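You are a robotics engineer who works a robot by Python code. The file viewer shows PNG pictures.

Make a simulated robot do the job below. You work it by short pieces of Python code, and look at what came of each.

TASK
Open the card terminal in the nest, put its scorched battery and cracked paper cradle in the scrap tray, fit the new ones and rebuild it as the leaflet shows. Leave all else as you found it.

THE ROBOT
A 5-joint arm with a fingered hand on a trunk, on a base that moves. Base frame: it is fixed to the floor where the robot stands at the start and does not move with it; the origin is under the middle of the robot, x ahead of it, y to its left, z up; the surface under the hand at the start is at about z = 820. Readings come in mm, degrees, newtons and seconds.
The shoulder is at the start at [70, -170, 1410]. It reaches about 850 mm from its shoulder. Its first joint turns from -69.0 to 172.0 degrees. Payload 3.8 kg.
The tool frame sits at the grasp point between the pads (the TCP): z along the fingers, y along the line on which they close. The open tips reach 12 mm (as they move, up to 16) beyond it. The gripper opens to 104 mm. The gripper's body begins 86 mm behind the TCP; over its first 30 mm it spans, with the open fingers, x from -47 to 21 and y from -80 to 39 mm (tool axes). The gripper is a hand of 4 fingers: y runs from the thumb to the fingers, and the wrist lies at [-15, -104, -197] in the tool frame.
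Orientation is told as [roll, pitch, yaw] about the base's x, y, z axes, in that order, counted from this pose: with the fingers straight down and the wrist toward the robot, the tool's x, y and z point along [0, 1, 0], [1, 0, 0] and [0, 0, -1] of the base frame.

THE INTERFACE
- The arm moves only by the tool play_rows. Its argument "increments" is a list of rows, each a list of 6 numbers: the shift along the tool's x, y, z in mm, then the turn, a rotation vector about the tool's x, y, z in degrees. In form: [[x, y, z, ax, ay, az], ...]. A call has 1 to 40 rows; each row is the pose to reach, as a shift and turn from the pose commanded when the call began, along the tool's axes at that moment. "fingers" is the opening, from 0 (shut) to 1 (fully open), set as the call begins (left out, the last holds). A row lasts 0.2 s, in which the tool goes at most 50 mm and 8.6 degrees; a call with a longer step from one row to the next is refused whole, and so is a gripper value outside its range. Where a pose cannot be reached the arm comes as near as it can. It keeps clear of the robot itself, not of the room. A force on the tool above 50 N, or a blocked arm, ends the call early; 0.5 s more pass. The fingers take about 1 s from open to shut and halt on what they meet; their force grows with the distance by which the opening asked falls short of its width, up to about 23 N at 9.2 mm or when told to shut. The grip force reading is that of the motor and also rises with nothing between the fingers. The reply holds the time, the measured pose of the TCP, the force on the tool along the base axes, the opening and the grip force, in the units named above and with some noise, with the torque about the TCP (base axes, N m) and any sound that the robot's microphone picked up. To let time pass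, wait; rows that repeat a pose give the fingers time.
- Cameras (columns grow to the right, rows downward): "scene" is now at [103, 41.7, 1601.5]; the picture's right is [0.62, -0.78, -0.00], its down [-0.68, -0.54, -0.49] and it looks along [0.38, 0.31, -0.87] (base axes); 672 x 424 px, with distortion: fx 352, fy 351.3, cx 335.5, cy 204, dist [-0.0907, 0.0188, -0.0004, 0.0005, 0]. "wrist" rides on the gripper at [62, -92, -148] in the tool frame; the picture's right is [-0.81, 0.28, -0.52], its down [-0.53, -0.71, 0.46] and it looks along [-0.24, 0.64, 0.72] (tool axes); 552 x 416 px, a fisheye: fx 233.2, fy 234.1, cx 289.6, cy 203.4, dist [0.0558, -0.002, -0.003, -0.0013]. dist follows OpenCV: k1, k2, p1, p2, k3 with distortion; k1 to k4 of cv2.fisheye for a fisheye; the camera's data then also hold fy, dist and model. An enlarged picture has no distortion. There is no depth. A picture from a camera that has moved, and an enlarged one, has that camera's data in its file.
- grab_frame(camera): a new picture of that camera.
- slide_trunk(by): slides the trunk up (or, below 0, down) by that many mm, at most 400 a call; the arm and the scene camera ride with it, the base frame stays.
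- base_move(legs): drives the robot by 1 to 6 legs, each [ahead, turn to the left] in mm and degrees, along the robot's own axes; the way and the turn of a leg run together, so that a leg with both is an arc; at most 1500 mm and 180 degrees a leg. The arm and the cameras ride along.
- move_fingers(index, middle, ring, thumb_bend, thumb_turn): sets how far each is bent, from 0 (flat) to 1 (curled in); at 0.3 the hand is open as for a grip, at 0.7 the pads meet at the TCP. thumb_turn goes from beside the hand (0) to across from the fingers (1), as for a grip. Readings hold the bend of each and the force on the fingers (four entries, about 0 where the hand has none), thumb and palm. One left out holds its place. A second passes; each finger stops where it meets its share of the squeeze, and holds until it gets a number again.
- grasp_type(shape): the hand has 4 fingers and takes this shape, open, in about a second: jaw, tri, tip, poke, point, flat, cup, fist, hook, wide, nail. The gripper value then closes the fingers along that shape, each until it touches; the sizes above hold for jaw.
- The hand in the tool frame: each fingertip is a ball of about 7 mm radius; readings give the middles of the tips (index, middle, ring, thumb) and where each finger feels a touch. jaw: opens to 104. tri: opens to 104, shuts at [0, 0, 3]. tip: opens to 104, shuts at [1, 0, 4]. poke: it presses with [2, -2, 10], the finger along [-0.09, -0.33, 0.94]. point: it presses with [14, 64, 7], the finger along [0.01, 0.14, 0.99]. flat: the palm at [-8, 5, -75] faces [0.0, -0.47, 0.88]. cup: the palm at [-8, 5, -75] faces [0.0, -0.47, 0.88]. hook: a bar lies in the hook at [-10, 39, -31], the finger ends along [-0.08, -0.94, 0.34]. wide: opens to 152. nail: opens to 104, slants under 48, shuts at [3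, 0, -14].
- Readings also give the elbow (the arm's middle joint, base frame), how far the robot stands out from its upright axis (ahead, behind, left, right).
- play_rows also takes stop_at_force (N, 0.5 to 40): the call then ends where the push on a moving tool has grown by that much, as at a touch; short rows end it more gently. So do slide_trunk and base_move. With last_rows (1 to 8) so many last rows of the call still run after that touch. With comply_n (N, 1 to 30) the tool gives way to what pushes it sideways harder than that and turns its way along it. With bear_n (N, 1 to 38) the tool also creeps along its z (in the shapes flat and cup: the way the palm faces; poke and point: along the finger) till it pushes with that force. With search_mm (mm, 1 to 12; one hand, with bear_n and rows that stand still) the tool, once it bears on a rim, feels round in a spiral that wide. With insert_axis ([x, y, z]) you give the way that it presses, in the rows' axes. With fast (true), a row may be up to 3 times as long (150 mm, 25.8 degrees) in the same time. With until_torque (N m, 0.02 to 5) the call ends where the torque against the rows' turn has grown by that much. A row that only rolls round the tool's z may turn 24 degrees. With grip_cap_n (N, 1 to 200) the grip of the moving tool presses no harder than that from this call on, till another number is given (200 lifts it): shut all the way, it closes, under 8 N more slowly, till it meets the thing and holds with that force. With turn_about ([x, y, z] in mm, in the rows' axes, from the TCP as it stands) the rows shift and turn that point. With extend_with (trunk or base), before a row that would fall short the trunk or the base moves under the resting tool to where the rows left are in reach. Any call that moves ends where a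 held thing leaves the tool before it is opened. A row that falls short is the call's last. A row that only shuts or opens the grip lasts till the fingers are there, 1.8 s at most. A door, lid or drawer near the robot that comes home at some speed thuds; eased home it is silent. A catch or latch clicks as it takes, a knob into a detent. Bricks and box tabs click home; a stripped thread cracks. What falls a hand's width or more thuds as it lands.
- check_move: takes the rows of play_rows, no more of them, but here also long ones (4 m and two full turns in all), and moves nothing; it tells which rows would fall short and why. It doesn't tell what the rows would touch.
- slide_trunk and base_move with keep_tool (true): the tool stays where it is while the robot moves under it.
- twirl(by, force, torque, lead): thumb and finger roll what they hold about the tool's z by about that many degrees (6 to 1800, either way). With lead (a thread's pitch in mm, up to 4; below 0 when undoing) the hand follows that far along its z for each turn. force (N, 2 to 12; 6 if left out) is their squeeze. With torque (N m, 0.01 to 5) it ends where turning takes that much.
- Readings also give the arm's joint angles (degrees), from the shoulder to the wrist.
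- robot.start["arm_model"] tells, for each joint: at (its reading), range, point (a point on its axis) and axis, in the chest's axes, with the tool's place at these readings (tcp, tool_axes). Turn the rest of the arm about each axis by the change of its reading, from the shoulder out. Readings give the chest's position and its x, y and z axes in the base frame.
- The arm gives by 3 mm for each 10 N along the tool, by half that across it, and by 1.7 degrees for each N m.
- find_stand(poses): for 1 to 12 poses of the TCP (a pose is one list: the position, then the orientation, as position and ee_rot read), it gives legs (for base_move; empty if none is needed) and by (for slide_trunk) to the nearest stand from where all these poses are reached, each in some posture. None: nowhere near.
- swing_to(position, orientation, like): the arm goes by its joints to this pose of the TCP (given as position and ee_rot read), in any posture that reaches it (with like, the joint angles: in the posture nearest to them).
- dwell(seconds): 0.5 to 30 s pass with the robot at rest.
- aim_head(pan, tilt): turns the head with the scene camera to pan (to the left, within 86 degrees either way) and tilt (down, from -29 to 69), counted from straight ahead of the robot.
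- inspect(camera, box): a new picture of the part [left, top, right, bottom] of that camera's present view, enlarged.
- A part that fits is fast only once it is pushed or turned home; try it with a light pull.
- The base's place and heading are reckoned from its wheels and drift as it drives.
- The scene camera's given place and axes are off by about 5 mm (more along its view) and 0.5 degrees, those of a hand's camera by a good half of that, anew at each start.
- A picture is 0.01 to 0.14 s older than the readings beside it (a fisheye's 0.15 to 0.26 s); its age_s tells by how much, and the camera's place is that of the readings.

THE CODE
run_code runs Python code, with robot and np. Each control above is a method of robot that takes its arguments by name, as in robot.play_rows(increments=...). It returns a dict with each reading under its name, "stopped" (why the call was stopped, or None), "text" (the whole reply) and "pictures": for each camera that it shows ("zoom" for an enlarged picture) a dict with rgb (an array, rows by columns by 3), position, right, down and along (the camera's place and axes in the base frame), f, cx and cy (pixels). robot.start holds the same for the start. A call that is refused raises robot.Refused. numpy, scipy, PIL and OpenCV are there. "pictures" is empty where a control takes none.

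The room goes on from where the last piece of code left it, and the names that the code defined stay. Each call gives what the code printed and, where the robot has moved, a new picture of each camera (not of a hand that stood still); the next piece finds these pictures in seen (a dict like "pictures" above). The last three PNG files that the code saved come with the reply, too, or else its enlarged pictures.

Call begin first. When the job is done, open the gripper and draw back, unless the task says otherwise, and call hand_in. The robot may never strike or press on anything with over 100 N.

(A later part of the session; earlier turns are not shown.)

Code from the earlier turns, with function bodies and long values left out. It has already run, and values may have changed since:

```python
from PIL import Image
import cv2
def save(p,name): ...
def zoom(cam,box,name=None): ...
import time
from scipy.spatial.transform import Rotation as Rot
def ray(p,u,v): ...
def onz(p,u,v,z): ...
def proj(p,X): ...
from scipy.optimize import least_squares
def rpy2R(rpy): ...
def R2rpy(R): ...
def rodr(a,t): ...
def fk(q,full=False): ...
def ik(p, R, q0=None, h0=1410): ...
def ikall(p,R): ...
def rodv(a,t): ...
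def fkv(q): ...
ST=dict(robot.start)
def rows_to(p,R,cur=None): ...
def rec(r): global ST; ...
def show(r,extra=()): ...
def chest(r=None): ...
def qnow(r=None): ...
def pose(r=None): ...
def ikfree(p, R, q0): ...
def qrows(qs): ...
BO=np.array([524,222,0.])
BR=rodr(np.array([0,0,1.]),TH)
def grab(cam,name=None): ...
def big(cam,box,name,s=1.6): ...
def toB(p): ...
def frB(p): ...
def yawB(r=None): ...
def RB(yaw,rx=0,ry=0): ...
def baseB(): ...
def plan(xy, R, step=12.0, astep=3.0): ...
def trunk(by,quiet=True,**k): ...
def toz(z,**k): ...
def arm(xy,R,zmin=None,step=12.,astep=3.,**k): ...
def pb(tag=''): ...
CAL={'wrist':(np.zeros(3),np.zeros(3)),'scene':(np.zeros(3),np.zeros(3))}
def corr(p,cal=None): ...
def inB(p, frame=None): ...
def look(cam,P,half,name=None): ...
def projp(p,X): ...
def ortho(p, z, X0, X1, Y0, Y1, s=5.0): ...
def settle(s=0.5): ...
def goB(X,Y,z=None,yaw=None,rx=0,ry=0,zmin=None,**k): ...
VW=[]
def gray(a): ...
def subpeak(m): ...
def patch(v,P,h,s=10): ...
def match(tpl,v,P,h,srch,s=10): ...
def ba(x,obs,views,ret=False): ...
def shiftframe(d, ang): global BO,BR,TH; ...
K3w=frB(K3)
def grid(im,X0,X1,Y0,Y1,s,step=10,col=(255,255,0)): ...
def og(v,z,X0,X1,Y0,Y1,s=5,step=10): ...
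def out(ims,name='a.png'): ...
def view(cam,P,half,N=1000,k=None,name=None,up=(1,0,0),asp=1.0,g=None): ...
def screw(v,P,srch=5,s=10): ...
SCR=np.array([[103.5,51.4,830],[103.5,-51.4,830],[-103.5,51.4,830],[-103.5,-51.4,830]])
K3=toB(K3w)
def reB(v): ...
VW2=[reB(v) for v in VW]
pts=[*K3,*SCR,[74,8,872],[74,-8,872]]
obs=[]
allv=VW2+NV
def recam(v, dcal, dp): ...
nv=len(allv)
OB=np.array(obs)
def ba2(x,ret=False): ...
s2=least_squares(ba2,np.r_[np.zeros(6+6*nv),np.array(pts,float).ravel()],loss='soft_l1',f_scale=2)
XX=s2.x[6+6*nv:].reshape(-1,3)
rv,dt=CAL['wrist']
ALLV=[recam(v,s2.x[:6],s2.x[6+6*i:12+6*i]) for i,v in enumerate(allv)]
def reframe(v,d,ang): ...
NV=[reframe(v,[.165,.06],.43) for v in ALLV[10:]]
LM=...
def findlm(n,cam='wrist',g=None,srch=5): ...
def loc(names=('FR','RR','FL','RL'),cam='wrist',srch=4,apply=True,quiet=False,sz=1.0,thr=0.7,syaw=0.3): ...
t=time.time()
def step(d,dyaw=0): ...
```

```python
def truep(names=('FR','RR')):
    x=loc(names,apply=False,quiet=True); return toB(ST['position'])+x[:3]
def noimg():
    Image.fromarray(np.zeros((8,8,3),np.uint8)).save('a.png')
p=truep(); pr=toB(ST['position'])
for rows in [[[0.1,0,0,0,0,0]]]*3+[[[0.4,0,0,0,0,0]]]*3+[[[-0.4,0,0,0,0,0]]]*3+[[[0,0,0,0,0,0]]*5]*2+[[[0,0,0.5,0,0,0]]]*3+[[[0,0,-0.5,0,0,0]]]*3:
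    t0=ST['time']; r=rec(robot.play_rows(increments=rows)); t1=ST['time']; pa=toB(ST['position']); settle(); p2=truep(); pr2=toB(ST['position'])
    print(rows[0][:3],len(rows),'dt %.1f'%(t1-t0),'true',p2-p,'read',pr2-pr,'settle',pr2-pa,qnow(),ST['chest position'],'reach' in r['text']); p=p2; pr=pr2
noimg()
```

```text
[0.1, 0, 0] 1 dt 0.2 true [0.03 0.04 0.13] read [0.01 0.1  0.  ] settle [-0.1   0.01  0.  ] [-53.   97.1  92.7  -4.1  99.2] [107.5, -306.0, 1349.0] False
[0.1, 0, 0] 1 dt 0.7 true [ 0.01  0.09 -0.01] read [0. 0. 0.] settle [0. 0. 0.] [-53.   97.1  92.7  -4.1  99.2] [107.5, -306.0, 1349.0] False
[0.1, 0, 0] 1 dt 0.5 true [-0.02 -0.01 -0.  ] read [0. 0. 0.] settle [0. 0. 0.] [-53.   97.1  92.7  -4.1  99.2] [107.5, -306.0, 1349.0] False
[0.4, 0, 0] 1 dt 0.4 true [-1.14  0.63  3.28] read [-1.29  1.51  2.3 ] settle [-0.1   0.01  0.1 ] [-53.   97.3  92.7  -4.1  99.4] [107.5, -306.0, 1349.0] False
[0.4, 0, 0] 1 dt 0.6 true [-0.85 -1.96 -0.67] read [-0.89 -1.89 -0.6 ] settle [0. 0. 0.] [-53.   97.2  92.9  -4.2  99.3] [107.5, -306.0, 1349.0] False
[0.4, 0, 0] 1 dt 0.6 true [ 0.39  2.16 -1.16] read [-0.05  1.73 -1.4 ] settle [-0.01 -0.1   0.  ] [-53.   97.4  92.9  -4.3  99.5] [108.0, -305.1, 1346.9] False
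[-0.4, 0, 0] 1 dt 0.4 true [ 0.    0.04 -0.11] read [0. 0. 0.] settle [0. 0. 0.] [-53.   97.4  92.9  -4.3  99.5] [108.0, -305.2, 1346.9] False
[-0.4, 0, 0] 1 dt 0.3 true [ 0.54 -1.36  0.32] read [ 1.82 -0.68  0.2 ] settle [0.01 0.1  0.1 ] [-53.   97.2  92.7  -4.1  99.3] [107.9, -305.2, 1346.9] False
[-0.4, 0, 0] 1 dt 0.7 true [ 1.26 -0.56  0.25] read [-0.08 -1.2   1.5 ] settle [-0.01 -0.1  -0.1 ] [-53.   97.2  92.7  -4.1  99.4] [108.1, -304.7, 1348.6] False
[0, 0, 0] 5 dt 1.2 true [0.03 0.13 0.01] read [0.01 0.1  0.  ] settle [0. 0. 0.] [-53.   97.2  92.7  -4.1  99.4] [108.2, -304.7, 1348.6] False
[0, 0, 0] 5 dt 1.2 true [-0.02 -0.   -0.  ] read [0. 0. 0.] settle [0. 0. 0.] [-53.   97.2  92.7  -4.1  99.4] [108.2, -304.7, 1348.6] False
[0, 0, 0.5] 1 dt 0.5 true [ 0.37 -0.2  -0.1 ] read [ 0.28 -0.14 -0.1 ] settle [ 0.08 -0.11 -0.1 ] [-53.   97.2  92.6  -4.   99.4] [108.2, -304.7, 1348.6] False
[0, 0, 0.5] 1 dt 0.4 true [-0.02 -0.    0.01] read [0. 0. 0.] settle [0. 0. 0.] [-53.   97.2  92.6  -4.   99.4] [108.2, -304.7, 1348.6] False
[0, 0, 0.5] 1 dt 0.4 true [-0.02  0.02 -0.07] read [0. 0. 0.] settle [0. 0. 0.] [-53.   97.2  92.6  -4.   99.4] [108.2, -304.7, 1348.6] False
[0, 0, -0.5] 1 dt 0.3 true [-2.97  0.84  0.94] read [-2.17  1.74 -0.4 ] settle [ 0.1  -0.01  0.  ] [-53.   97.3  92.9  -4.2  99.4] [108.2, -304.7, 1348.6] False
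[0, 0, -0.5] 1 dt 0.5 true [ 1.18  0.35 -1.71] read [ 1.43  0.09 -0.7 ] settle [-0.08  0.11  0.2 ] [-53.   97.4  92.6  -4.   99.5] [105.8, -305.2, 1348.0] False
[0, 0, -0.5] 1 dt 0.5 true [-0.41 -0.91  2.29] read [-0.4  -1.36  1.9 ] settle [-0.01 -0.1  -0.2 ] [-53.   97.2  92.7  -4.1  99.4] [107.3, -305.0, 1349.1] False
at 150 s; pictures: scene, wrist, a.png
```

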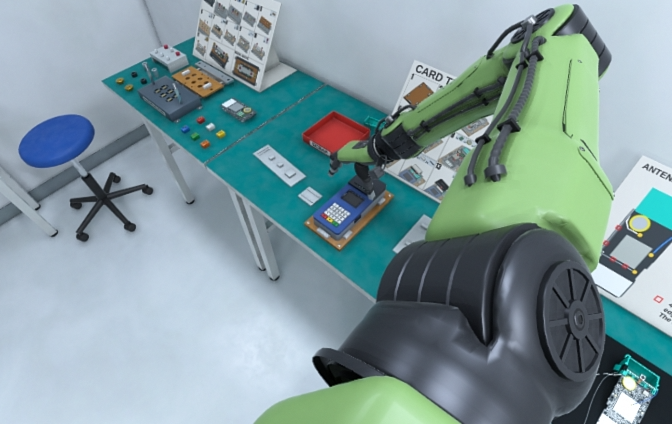

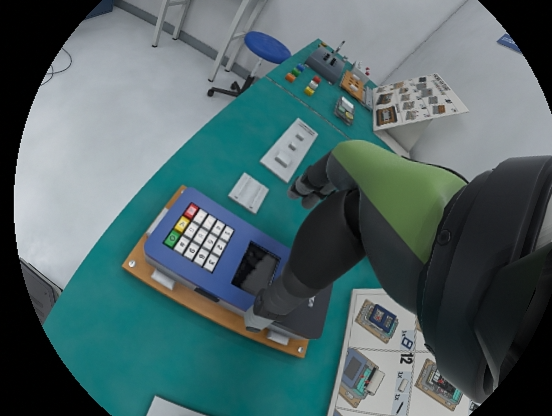

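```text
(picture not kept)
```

```python
for v in VW[:10]:
    z=v['raw']; Rt=rpy2R(z['st']['ee_rot']); M=np.array([z['right'],z['down'],z['along']]).T
    print(Rt.T@(z['position']-np.array(z['st']['position'])),np.degrees(Rot.from_matrix(Rt.T@M).as_rotvec()))
Rz=rodr(np.array([0,0,1.]),np.radians(.43)); XK=(XX-[.165,.06,0])@Rz
for k in (0,2,9,11): LM['k%d'%k]=dict(P=XK[k],h=3.6,s=8,tpl=patch(NV[1],XK[k],3.6,8))
def pnp(names,cam='wrist',srch=4):
    g=grab(cam); g['cam']=cam; gb=inB(g); M=np.array([gb['right'],gb['down'],gb['along']]).T; D=[];P=[]
    for n in names:
        Q,sc,v=findlm(n,cam,g,srch)
        if sc>.7: d=M.T@(Q-v['position']); D.append(d/np.linalg.norm(d)); P.append(LM[n]['P'])
    D=np.array(D);P=np.array(P)
    def res(x):
        d=(P-gb['position']-x[:3])@(Rot.from_rotvec(x[3:]/200).as_matrix()@M); n=np.linalg.norm(d,axis=1)[:,None]
        return ((d/n-D)*n).ravel()
    s=least_squares(res,np.zeros(6)); return gb['position']+s.x[:3],Rot.from_rotvec(s.x[3:]/200).as_matrix()@M,np.abs(s.fun).max(),gb
names=('FR','RR','k0','k2','k9','k11')
c0,M0,e,gb=pnp(names); off=M0.T@(toB(ST['position'])-gb['position']); p=c0+M0@off; pr=toB(ST['position']); pc=gb['position']
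for rows in [[[0.4,0,0,0,0,0]]]*3+[[[-0.4,0,0,0,0,0]]]*3+[[[0,0,0.5,0,0,0]]]*2+[[[0,0,-0.5,0,0,0]]]*2:
    r=rec(robot.play_rows(increments=rows)); settle(); c,M,e,gb=pnp(names); p2=c+M@off; pr2=toB(ST['position'])
    print(rows[0][:3],'true',p2-p,np.degrees(Rot.from_matrix(M@M0.T).as_rotvec()),'e %.2f'%e,'read',pr2-pr,'camread',gb['position']-pc); p=p2; pr=pr2; pc=gb['position']; M0=M
noimg()
```

```text
[  64.26  -91.77 -149.58] [-33.49  48.23 142.54]
[  62.62  -93.06 -147.8 ] [-33.35  48.42 142.46]
[  62.    -92.78 -149.05] [-33.32  48.24 142.51]
[  60.76  -91.12 -149.66] [-33.17  48.24 142.57]
[  62.69  -90.84 -148.14] [-33.44  48.12 142.55]
[  62.61  -92.49 -150.06] [-33.36  48.25 142.44]
[  63.89  -92.63 -149.4 ] [-33.4   48.25 142.56]
[  62.42  -92.26 -148.41] [-33.31  48.22 142.61]
[  61.35  -91.55 -148.55] [-33.1   48.27 142.51]
[  63.45  -92.7  -148.58] [-33.31  48.37 142.34]
[0.4, 0, 0] true [-0.97  0.   -0.02] [-0.   -0.    0.01] e 0.09 read [-0.18  0.84 -2.1 ] camread [-1.47 -0.39 -0.3 ]
[0.4, 0, 0] true [ 0.53 -0.39 -0.95] [ 0.01  0.   -0.01] e 0.10 read [ 0.24 -0.44  0.4 ] camread [ 0.86 -1.03 -1.5 ]
[0.4, 0, 0] true [ 0.01  0.01 -0.01] [-0.   -0.01  0.01] e 0.10 read [0. 0. 0.] camread [-0.08  0.11  0.  ]
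[-0.4, 0, 0] true [ 0.01 -0.06 -0.01] [ 0.01  0.01 -0.  ] e 0.09 read [0. 0. 0.] camread [-0.01 -0.1  -0.  ]
[-0.4, 0, 0] true [ 0.01  0.   -0.01] [-0.01  0.   -0.  ] e 0.10 read [0. 0. 0.] camread [-0. -0. -0.]
[-0.4, 0, 0] true [ 0.01  0.05 -0.01] [-0.02  0.    0.  ] e 0.09 read [0. 0. 0.] camread [0.01 0.1  0.  ]
[0, 0, 0.5] true [ 0.97 -0.6  -0.38] [ 0.03  0.01 -0.  ] e 0.09 read [ 0.16 -0.93 -1.7 ] camread [1.33 0.81 0.5 ]
[0, 0, 0.5] true [-0.02  0.01 -0.  ] [-0.01 -0.    0.01] e 0.09 read [0.01 0.1  0.  ] camread [-0.   0.   0.1]
[0, 0, -0.5] true [-0.38  0.86  0.69] [-0.01  0.01  0.01] e 0.10 read [-0.5   0.68  1.7 ] camread [-0.95 -0.26  0.1 ]
[0, 0, -0.5] true [ 0.02  0.   -0.02] [ 0.    0.   -0.01] e 0.10 read [ 0.1  -0.01  0.  ] camread [-0. -0. -0.]
at 159 s; pictures: scene, wrist, a.png
```

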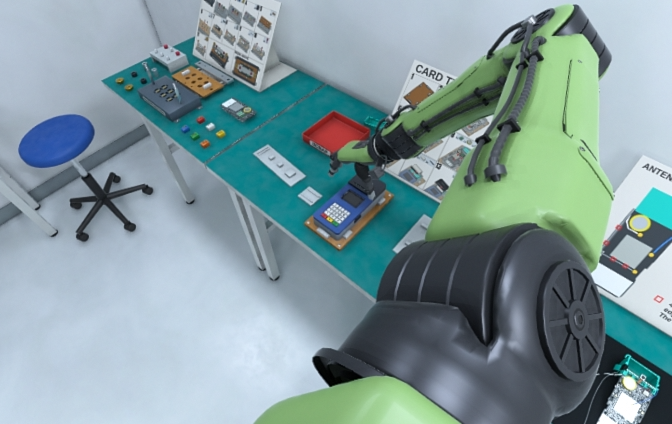

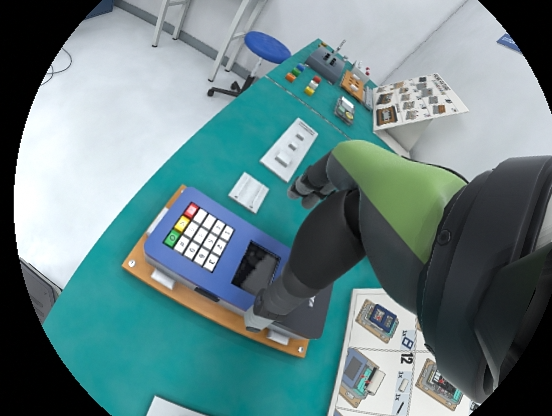

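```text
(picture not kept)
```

```python
def rel(d,dyaw=0,drx=0,dry=0,rep=1,**k):
    p=toB(ST['position']); R=BR@Rot.from_euler('xyz',[drx,dry,dyaw],degrees=True).as_matrix()@BR.T@pose()[1]
    rows,dz,qs=plan(frB([p[0]+d[0],p[1]+d[1],0]),R)
    r=robot.play_rows(increments=rows+[rows[-1]]*rep,**k)
    (show if (r['stopped'] or 'out of reach' in r['text']) else rec)(r)
    return dz[-1]
c,M0,e,gb=pnp(names); p=c+M0@off
def meas(tag):
    global p,M0
    settle(); c,M,e,gb=pnp(names); p2=c+M@off
    print(tag,'true',p2-p,np.degrees(Rot.from_matrix(M@M0.T).as_rotvec()),'e %.2f'%e); p=p2; M0=M
for d in [(5,0),(-5,0),(0,5),(0,-5),(2,0),(2,0),(-1,0),(-1,0),(0,1),(0,1),(0,-2),(0.5,0),(0.5,0),(0,.5),(0,.5)]:
    dz=rel(d); meas('%s dz %.2f'%(d,dz))
for b in (-5,5,-2,-1,-1,1,1,2,-20,20):
    trunk(b); meas('trunk %s'%b)
noimg()
```

```text
(5, 0) dz 0.21 true [ 4.46  0.02 -0.52] [ 0.01 -0.02  0.02] e 0.09
(-5, 0) dz -0.22 true [-4.21 -0.81  0.41] [-0.02 -0.03 -0.04] e 0.10
(0, 5) dz 3.84 true [-0.35  5.05  3.04] [0.02 0.01 0.02] e 0.09
(0, -5) dz -3.84 true [-0.02 -4.46 -2.7 ] [-0.01 -0.   -0.04] e 0.10
(2, 0) dz 0.07 true [ 2.06  0.06 -0.42] [0.02 0.03 0.05] e 0.09
(2, 0) dz 0.09 true [2.41 0.31 1.  ] [-0.04 -0.05 -0.03] e 0.09
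(-1, 0) dz -0.06 true [-1.37 -0.19 -0.16] [0.02 0.01 0.01] e 0.09
(-1, 0) dz -0.05 true [-1.14  0.04 -0.05] [-0.01 -0.01  0.  ] e 0.10
(0, 1) dz 0.77 true [-0.31  0.77  0.85] [0.02 0.03 0.02] e 0.09
(0, 1) dz 0.77 true [0.43 1.44 0.7 ] [-0.   -0.   -0.01] e 0.09
(0, -2) dz -1.54 true [-0.03 -2.49 -2.  ] [-0.03 -0.03 -0.01] e 0.09
(0.5, 0) dz 0.02 true [-0.02 -0.02 -0.  ] [-0.   -0.    0.01] e 0.09
(0.5, 0) dz 0.02 true [ 1.06  0.64 -0.09] [0.04 0.02 0.01] e 0.09
(0, 0.5) dz 0.39 true [-0.    0.   -0.09] [-0.01 -0.   -0.  ] e 0.09
(0, 0.5) dz 0.39 true [0.3  0.01 0.78] [ 0. -0. -0.] e 0.09
trunk -5 true [-0.36  0.7  -4.71] [0.01 0.   0.01] e 0.09
trunk 5 true [-0.03 -0.23  4.26] [0.02 0.03 0.  ] e 0.09
trunk -2 true [ 0.34  0.08 -1.14] [-0.03 -0.03 -0.  ] e 0.09
trunk -1 true [ 0.32  0.04 -1.28] [ 0.   -0.01 -0.01] e 0.09
trunk -1 true [ 0.09 -0.2  -1.3 ] [0.02 0.02 0.  ] e 0.09
trunk 1 true [-0.43 -0.47  0.73] [ 0.01  0.01 -0.02] e 0.09
trunk 1 true [-0.04  0.75  1.32] [-0.03 -0.01  0.02] e 0.09
trunk 2 true [ 0.33 -0.02  1.74] [ 0.02  0.   -0.01] e 0.09
trunk -20 true [ -0.09  -0.41 -19.95] [-0.01  0.04  0.02] e 0.08
trunk 20 true [-0.24 -0.02 20.07] [ 0.02 -0.04 -0.02] e 0.10
at 186 s; pictures: scene, wrist, a.png
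```

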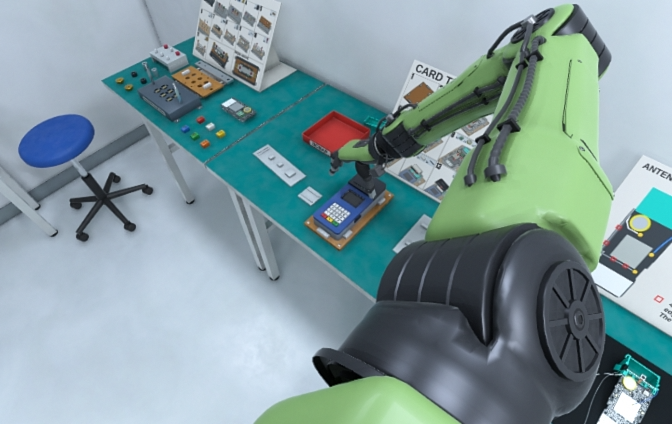

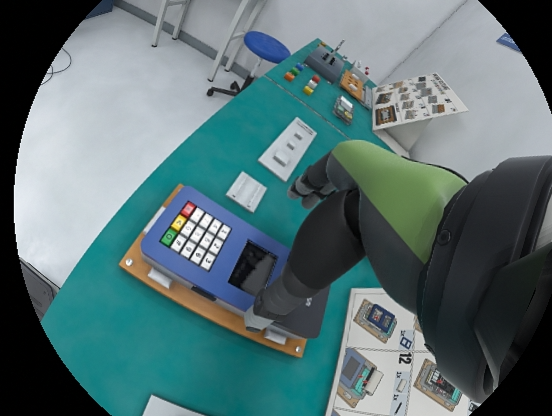

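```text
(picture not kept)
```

```python
NOMp=np.array([62.3,-92.1,-148.3]); NOMR=Rot.from_rotvec(np.radians([-33.32,48.26,142.51])).as_matrix()
def cam_in_tool():
    rv,dt=CAL['wrist']; return NOMp+NOMR@dt, NOMR@Rot.from_rotvec(rv).as_matrix()
EST={'p':None,'R':None,'cams':{}}
_rec=rec
def inB(p,frame=None):
    q=corr(p); q['position']=BR.T@(q['position']-BO)
    for k in ('right','down','along'): q[k]=BR.T@q[k]
    F=EST['cams'].get(p['cam'])
    if F is not None and np.abs(F[0]-p['position']).max()<0.35 and np.abs(F[1]-p['along']).max()<6e-4:
        q['position']=F[2].copy(); q['right'],q['down'],q['along']=F[3].T.copy()
    q['raw']=p
    return q
NEST=('FR','RR','FL','RL')
FRN=[0]
def fix(names=NEST,cam='wrist',srch=4,quiet=False,thr=0.72,sp=0.9,sr=0.1,syaw=0.15,upd=True):
    EST['cams'].pop(cam,None)
    g=grab(cam); g['cam']=cam; gb=inB(g); M=np.array([gb['right'],gb['down'],gb['along']]).T; c=gb['position']; D=[];P=[];used=[]
    for n in names:
        d=LM[n]['P']-c
        if d@gb['along']/np.linalg.norm(d)<0.4: continue
        uv=proj(gb,LM[n]['P'])[0]; H,W=g['rgb'].shape[:2]
        if not(5<uv[0]<W-5 and 5<uv[1]<H-5): continue
        Q,sc,v=findlm(n,cam,g,srch)
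        if sc>thr: d=M.T@(Q-c); D.append(d/np.linalg.norm(d)); P.append(LM[n]['P']); used.append(n)
    if not used: print('fix: nothing found'); return None
    D=np.array(D);P=np.array(P)
    def res(x):
        d=(P-c-x[:3])@(Rot.from_rotvec(np.radians(x[3:])).as_matrix()@M); n=np.linalg.norm(d,axis=1)[:,None]
        return np.r_[((d/n-D)*n).ravel()/0.08,x[:2]/sp,x[2]/min(sp,1.5 if cam=='wrist' else 6),x[3:5]/sr,x[5]/syaw]
    s=least_squares(res,np.zeros(6),loss='soft_l1',f_scale=3); c2=c+s.x[:3]; M2=Rot.from_rotvec(np.radians(s.x[3:])).as_matrix()@M
    EST['cams'][cam]=(np.array(g['position']),np.array(g['along']),c2,M2)
    er=np.linalg.norm(s.fun[:-6].reshape(-1,3),axis=1)*.08
    if cam=='wrist':
        tp,tR=cam_in_tool(); R=M2@tR.T; EST['p']=c2-R@tp; EST['R']=R
        if upd:
            # let the odometry frame follow, by a running mean
            FRN[0]+=1; w=max(1/FRN[0],0.2)
            R1=M@tR.T; p1=0.5*(c-R1@tp+toB(ST['position'])); a=0.5*(R2rpy(R)[2]*2-R2rpy(R1)[2]-yawB()); a=((a+90)%180-90)*w; d=(EST['p']-p1)*w
            Rz=rodr(np.array([0,0,1.]),np.radians(a)); shiftframe(p1-Rz.T@(p1+d),-a)
        if not quiet: print('fix',used,'err %.2f'%er.max(),'d',s.x,'TCP',EST['p'],'rpy',R2rpy(R))
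    elif not quiet: print('fix',cam,used,'err %.2f'%er.max(),'d',s.x)
    return s.x
def est():
    if EST['p'] is None: return toB(ST['position']),BR.T@pose()[1]
    return EST['p'].copy(),EST['R'].copy()
def lost(): EST['p']=EST['R']=None
def plane(v,O,U,W,u0,u1,w0,w1,s=6,step=10):
    # picture right = +U, picture up = +W
    us=u0+(np.arange(int((u1-u0)*s))+.5)/s; ws=w1-(np.arange(int((w1-w0)*s))+.5)/s
    G=np.array(O,float)+us[None,:,None]*np.array(U,float)+ws[:,None,None]*np.array(W,float)
    uv=projp(v,G).astype(np.float32); im=cv2.remap(v['rgb'],uv[...,0],uv[...,1],cv2.INTER_CUBIC); ov=im.copy()
    for u in np.arange(np.ceil(u0/step)*step,u1,step): j=int(round((u-u0)*s-.5)); cv2.line(ov,(j,0),(j,im.shape[0]),(255,255,0),1)
    for w in np.arange(np.ceil(w0/step)*step,w1,step): i=int(round((w1-w)*s-.5)); cv2.line(ov,(0,i),(im.shape[1],i),(255,255,0),1)
    im=cv2.addWeighted(im,.7,ov,.3,0)
    for u in np.arange(np.ceil(u0/step)*step,u1,step): cv2.putText(im,'%g'%u,(int((u-u0)*s)-9,10),0,.38,(255,0,255),1,cv2.LINE_AA)
    for w in np.arange(np.ceil(w0/step)*step,w1,step): cv2.putText(im,'%g'%w,(1,int((w1-w)*s)+4),0,.38,(255,0,255),1,cv2.LINE_AA)
    return im
KEYS=('k0','k2','k9','k11')
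fix(NEST+KEYS)
goB(0,-90,905,90); fix(NEST+KEYS)
V=view('wrist',[0,-30,850],125,1400,up=(0,0,1),asp=0.6)
Image.fromarray(np.vstack([plane(V,[0,-42,0],[1,0,0],[0,0,1],-110,110,825,885,6),plane(V,[0,0,866.5],[1,0,0],[0,1,0],-110,110,-50,50,6)])).save('a.png')
```

```text
fix ['FR', 'RR', 'k0', 'k2', 'k9', 'k11'] err 0.13 d [-0.77  0.12  0.96 -0.03  0.01 -0.04] TCP [  3.5    1.39 928.9 ] rpy [ 0.15 -0.16 90.41]
fix ['FR', 'k0', 'k2', 'k9', 'k11'] err 0.12 d [ 1.03  0.58 -0.2  -0.01 -0.    0.02] TCP [ -0.25 -90.03 905.45] rpy [-0.15  0.14 89.93]
at 190 s; pictures: scene, wrist, a.png
```

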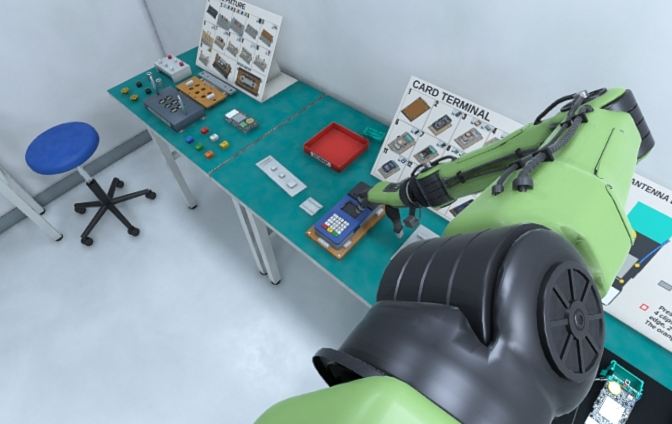

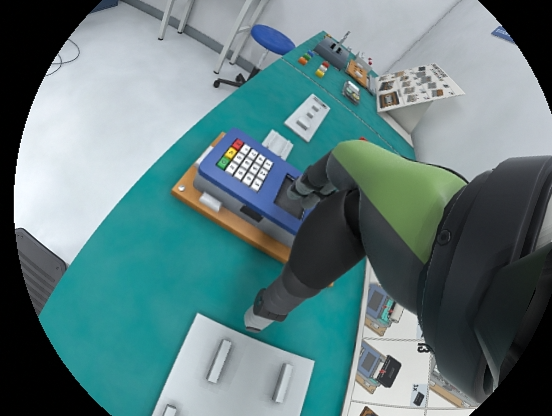

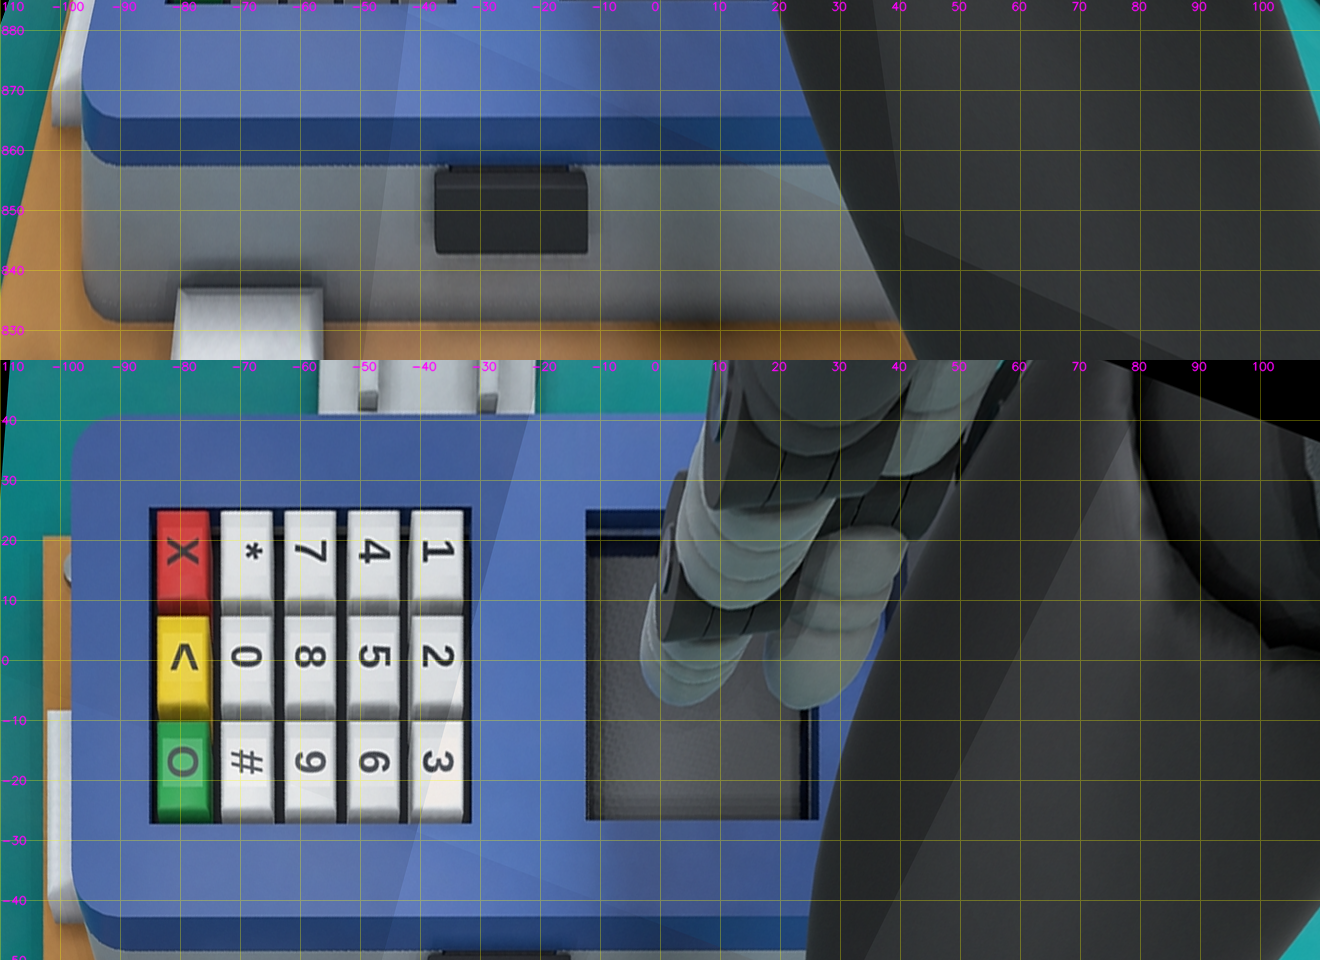

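```python
lost(); goB(100,-150,930,90); fix(NEST+KEYS)
B1=view('wrist',[40,-260,825],150,1400)
lost(); goB(60,-215,905,115); fix(NEST+KEYS)
B2=view('wrist',[40,-260,825],150,1400)
Image.fromarray(np.vstack([og(B1,822,-45,125,-410,-135,4.5),og(B2,822,-45,125,-410,-135,4.5)])).save('a.png')
```

```text
fix ['FR', 'RR', 'k0', 'k2', 'k9', 'k11'] err 0.09 d [ 0.41 -0.02 -0.4  -0.   -0.02 -0.06] TCP [ 100.45 -150.01  932.41] rpy [-0.05  0.2  89.95]
fix ['FR', 'k0', 'k2', 'k9', 'k11'] err 0.07 d [ 0.94  0.25 -0.93 -0.03 -0.06 -0.01] TCP [  61.13 -215.31  905.19] rpy [ -0.18   0.03 114.98]
at 199 s; pictures: scene, wrist, a.png
```

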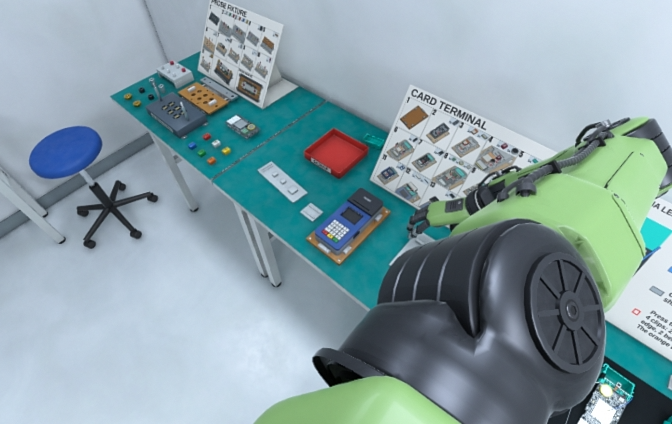

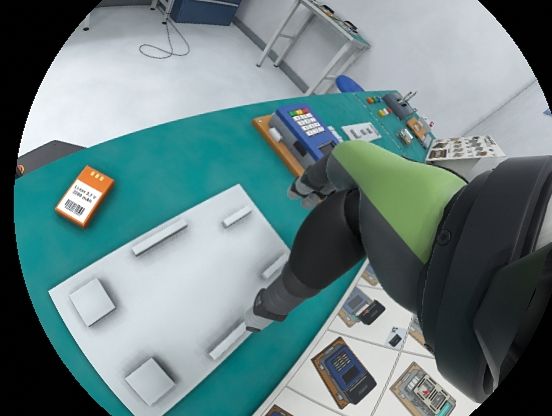

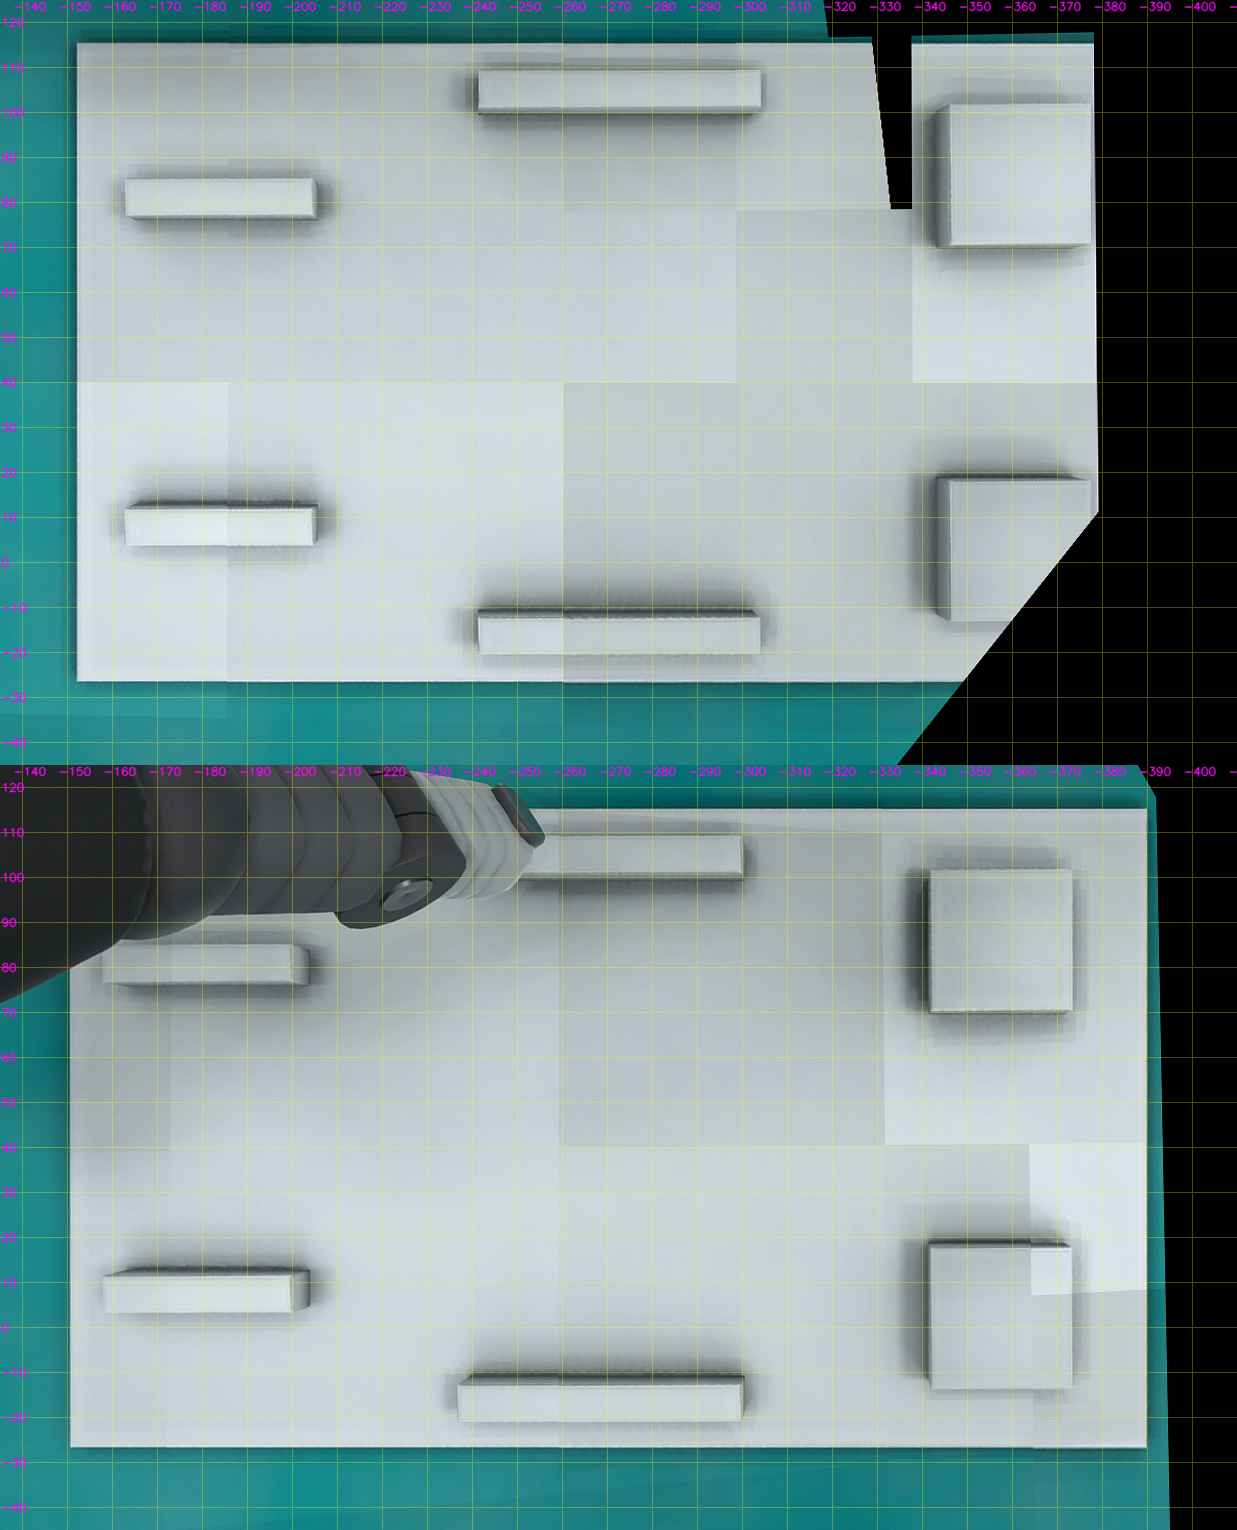

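```python
lost(); toz(960); goB(60,0,960,90); goB(90,170,990,90); fix(NEST+KEYS)
L1=view('wrist',[0,200,825],210,1500)
S=view('scene',[100,150,825],330,1500,asp=1.0)
lost()
out([og(L1,822,-160,130,60,370,3,20),og(S,822,-170,380,-80,400,1.6,20)])
```

```text
fix ['FL', 'RL', 'k0', 'k2', 'k9'] err 0.08 d [-0.66  0.59 -0.14  0.05  0.01  0.02] TCP [ 87.9  170.59 992.86] rpy [-0.34 -0.04 90.05]
at 217 s; pictures: scene, wrist, a.png
```

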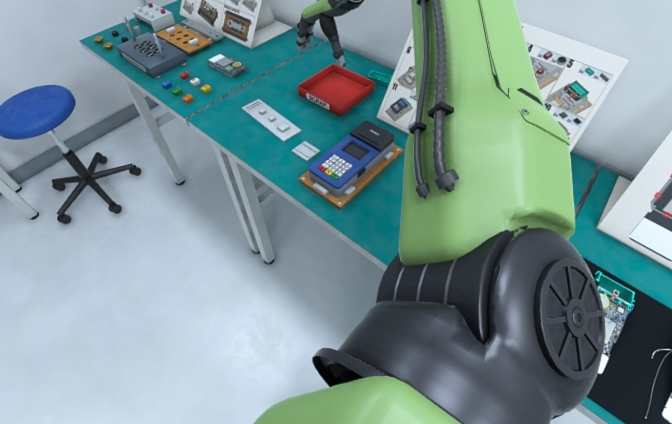

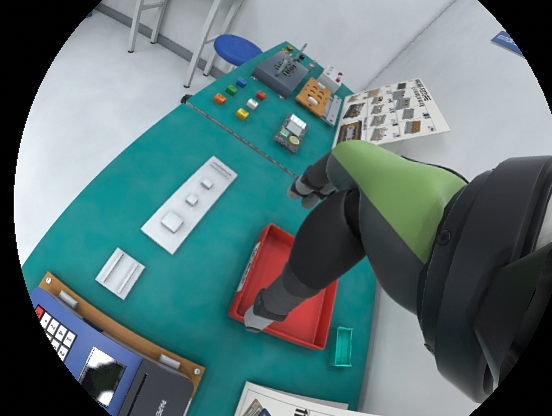

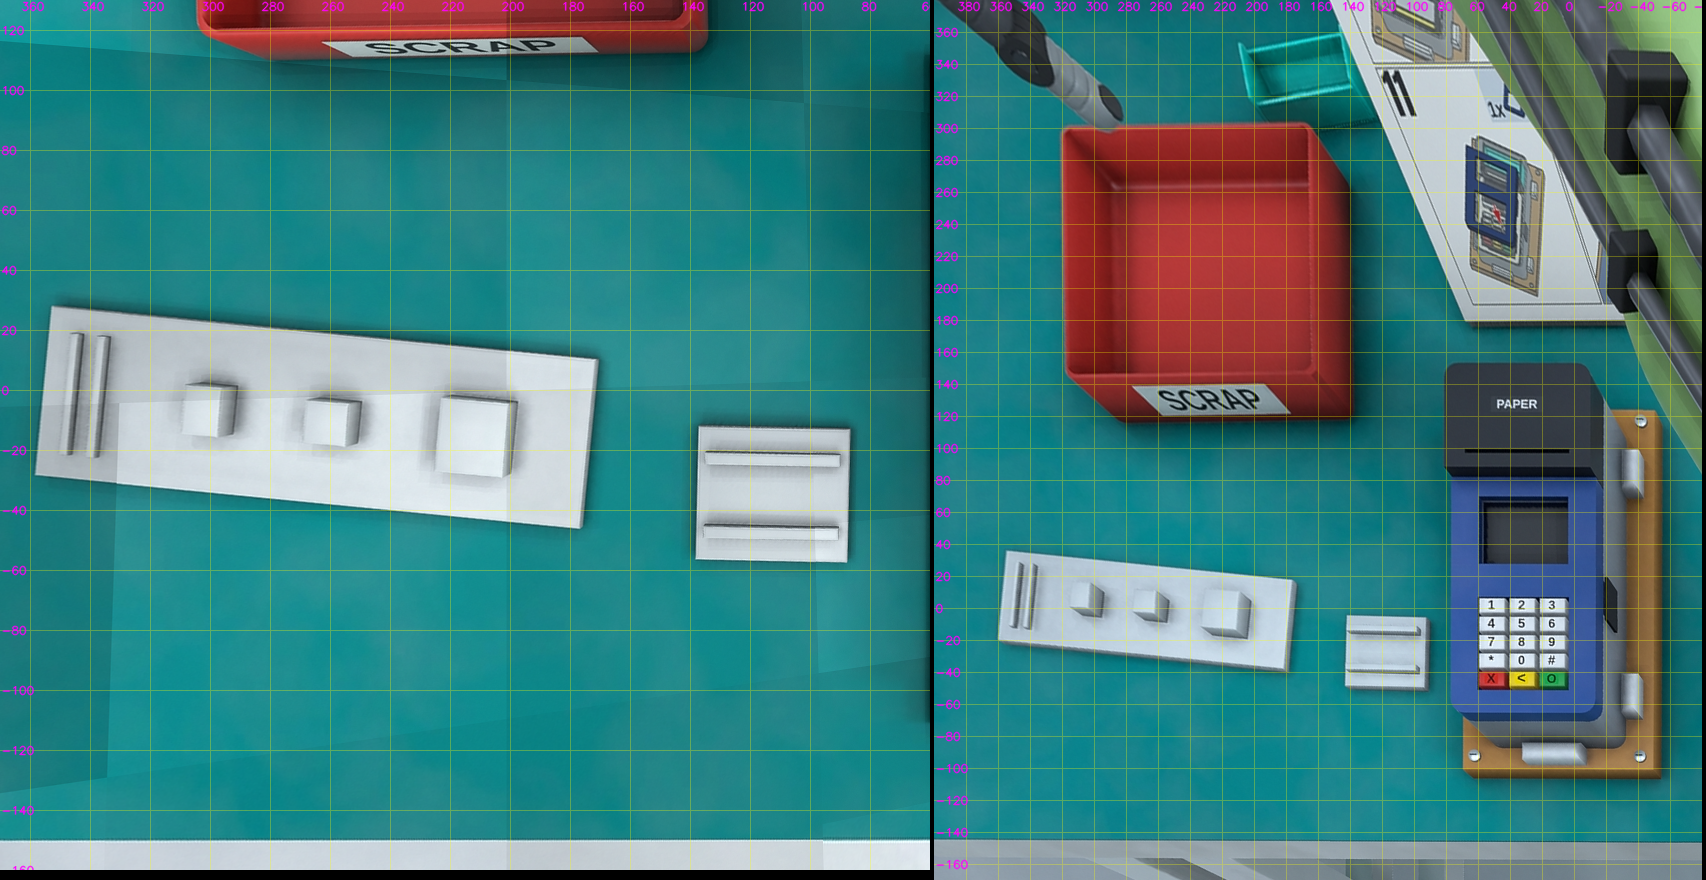

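```python
goB(-60,60,980,90)
def fing(w,n=1,**k):
    return rec(robot.play_rows(increments=[[0,0,0,0,0,0]]*n,fingers=float(w),**k))
TIPS={}
ims=[]
for sh in ('jaw','tri','tip','nail'):
    rec(robot.grasp_type(shape=sh)); TIPS[sh]=[]
    for w in (1,.85,.7,.55,.4,.25,.1,0):
        r=fing(w,2); TIPS[sh].append((w,r['width'],np.array(r['fingertips']))); print(sh,w,r['width'],r['fingertips'],r['bend'])
        if w in (.85,.4) and sh in('tri','nail'):
            ims.append(view('scene',toB(ST['position'])+[0,0,25],85,450,up=(0,0,1))['rgb'])
    fing(1)
out(ims)
```

```text
t 225.2 pos [497.0, 279.5, 1002.3] rot [-0.3, 0.1, 98.6] F [-0.8, 0.6, 0.2] w 103.5 h 1355.4 q [-54.1, 116.3, 88.5, -0.7, 118.5] stop None
   !! out of reach, approached as far as the arm can: row 25 (row 25: the arm can't take that pose from this posture; short by 7.0 mm and 0.0 degrees)
jaw 1 103.5 [[5.9, 57.8, 2.9], [-11.3, 59.8, 4.2], [-28.0, 58.6, 0.0], [-0.3, -59.4, 1.3]] [0.3, 0.3, 0.3, 0.3, 0.97]
jaw 0.85 87.7 [[6.4, 49.4, 3.9], [-10.7, 51.4, 4.4], [-27.4, 51.6, -0.2], [-0.1, -50.8, 3.6]] [0.36, 0.36, 0.36, 0.37, 0.98]
jaw 0.7 73.2 [[6.5, 42.6, 3.8], [-11.1, 44.5, 3.5], [-27.1, 44.1, -0.3], [0.2, -43.7, 2.4]] [0.42, 0.42, 0.42, 0.42, 0.99]
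jaw 0.55 56.8 [[5.7, 35.1, 4.3], [-12.0, 35.6, 3.6], [-27.2, 36.4, -0.2], [0.6, -36.8, 3.5]] [0.48, 0.48, 0.48, 0.48, 1.0]
jaw 0.4 40.4 [[5.3, 28.2, 4.2], [-10.8, 28.4, 3.7], [-27.3, 27.5, 0.4], [-0.6, -28.3, 3.7]] [0.54, 0.54, 0.54, 0.55, 1.0]
jaw 0.25 27.4 [[6.7, 20.7, 4.0], [-11.6, 20.2, 3.0], [-27.8, 21.4, 0.1], [0.3, -20.5, 1.8]] [0.6, 0.6, 0.6, 0.59, 1.0]
jaw 0.1 10.4 [[6.3, 12.2, 4.0], [-11.1, 12.5, 4.0], [-27.1, 13.0, 0.7], [-0.5, -12.8, 2.7]] [0.67, 0.67, 0.66, 0.66, 1.0]
jaw 0 0.1 [[8.0, 3.6, 4.0], [-10.1, 2.6, 3.4], [-26.5, 4.3, 0.5], [-1.4, 2.5, 0.9]] [0.7, 0.71, 0.71, 0.7, 1.0]
tri 1 95.4 [[9.6, 58.3, 3.1], [-9.3, 59.3, 3.8], [-25.3, -6.8, -55.0], [0.0, -60.0, 0.4]] [0.32, 0.3, 0.95, 0.34, 0.97]
tri 0.85 86.4 [[8.6, 51.3, 4.4], [-8.8, 50.0, 4.4], [-25.3, -6.8, -55.0], [0.0, -51.7, 3.4]] [0.36, 0.36, 0.95, 0.38, 0.98]
tri 0.7 71.4 [[8.7, 43.1, 4.8], [-9.2, 43.2, 4.6], [-25.3, -6.8, -55.0], [-0.3, -43.8, 3.5]] [0.42, 0.42, 0.95, 0.43, 0.99]
tri 0.55 56.4 [[8.2, 34.6, 3.9], [-9.0, 35.9, 4.3], [-25.3, -6.8, -55.0], [-0.3, -36.4, 2.6]] [0.48, 0.48, 0.95, 0.49, 1.0]
tri 0.4 42.5 [[9.5, 27.1, 4.1], [-9.0, 27.5, 4.6], [-25.3, -7.2, -55.4], [0.8, -27.7, 2.3]] [0.54, 0.54, 0.95, 0.52, 1.0]
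tri 0.25 23.0 [[9.2, 19.1, 4.1], [-8.3, 19.6, 4.2], [-24.8, -7.0, -54.6], [-0.3, -19.7, 3.6]] [0.6, 0.6, 0.95, 0.61, 1.0]
tri 0.1 9.7 [[7.4, 8.6, 2.4], [-9.4, 8.4, 2.2], [-24.5, -6.5, -59.1], [1.0, -2.6, -0.1]] [0.7, 0.7, 0.97, 0.75, 1.0]
tri 0 0.4 [[10.9, 1.0, 3.4], [-7.2, 3.5, 3.0], [-24.5, -6.5, -59.1], [0.9, -0.4, 1.2]] [0.71, 0.71, 0.97, 0.7, 1.0]
tip 1 101.9 [[0.0, 56.6, 2.7], [-8.7, -4.3, -47.3], [-25.0, -6.8, -56.1], [-0.1, -59.7, 2.1]] [0.31, 0.93, 0.95, 0.3, 0.97]
tip 0.85 92.4 [[0.0, 45.5, 6.3], [-9.7, -4.0, -47.8], [-25.3, -7.4, -54.9], [-0.1, -51.4, 2.7]] [0.37, 0.93, 0.95, 0.36, 0.99]
tip 0.7 72.9 [[-0.3, 43.7, 4.3], [-8.5, -4.8, -46.4], [-25.3, -7.4, -54.9], [0.4, -44.4, 2.5]] [0.42, 0.93, 0.95, 0.41, 1.0]
tip 0.55 56.7 [[-0.2, 34.0, 3.6], [-8.5, -4.8, -46.4], [-25.3, -7.4, -54.9], [0.1, -35.6, 2.5]] [0.48, 0.93, 0.95, 0.48, 1.0]
tip 0.4 39.7 [[-0.3, 27.8, 4.2], [-8.5, -4.8, -46.4], [-25.3, -7.4, -54.9], [0.3, -28.3, 2.4]] [0.53, 0.93, 0.95, 0.54, 1.0]
tip 0.25 26.2 [[-0.7, 19.5, 3.2], [-8.5, -4.8, -46.4], [-25.3, -7.4, -54.9], [-0.3, -20.4, 3.0]] [0.61, 0.93, 0.95, 0.61, 1.0]
tip 0.1 11.5 [[1.1, 10.4, 3.6], [-8.5, -4.8, -46.4], [-25.2, -6.9, -55.9], [0.6, -11.8, 1.9]] [0.67, 0.93, 0.95, 0.66, 1.0]
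tip 0 0.0 [[1.7, 3.4, 3.2], [-9.7, -4.3, -49.3], [-24.2, -6.8, -57.8], [-1.1, -4.9, 3.2]] [0.7, 0.95, 0.97, 0.7, 1.0]
nail 1 99.0 [[-0.6, 58.1, 1.7], [-8.9, -3.8, -47.2], [-24.4, -7.1, -55.5], [0.0, -59.6, 1.5]] [0.3, 0.93, 0.95, 0.34, 0.97]
nail 0.85 88.5 [[0.1, 51.0, 3.8], [-8.9, -3.8, -47.2], [-24.4, -7.1, -55.5], [0.0, -52.5, 3.0]] [0.35, 0.93, 0.95, 0.37, 0.98]
nail 0.7 72.0 [[1.1, 42.0, 3.6], [-8.9, -3.8, -47.2], [-24.4, -7.1, -55.5], [0.1, -41.7, 3.8]] [0.43, 0.93, 0.95, 0.41, 1.0]
nail 0.55 56.7 [[-0.2, 35.3, -6.7], [-9.1, -4.3, -47.8], [-24.4, -7.1, -55.5], [0.3, -36.0, -7.8]] [0.52, 0.93, 0.95, 0.38, 1.0]
nail 0.4 41.3 [[0.3, 28.5, -13.8], [-9.2, -4.2, -47.1], [-24.4, -7.1, -55.5], [0.9, -28.7, -15.1]] [0.64, 0.93, 0.95, 0.42, 1.0]
nail 0.25 25.2 [[2.2, 19.0, -14.1], [-8.9, -3.8, -47.3], [-25.2, -7.2, -55.9], [2.3, -20.0, -14.8]] [0.72, 0.94, 0.95, 0.5, 1.0]
nail 0.1 11.2 [[4.5, 12.1, -13.9], [-8.5, -4.0, -46.6], [-25.2, -6.7, -55.4], [3.2, -13.9, -15.1]] [0.74, 0.93, 0.95, 0.5, 1.0]
nail 0 0.0 [[4.6, 4.0, -14.0], [-8.2, -4.0, -53.4], [-24.9, -7.9, -60.8], [3.0, -6.6, -15.4]] [0.77, 0.97, 0.99, 0.5, 1.0]
at 282 s; pictures: scene, wrist, a.png
```

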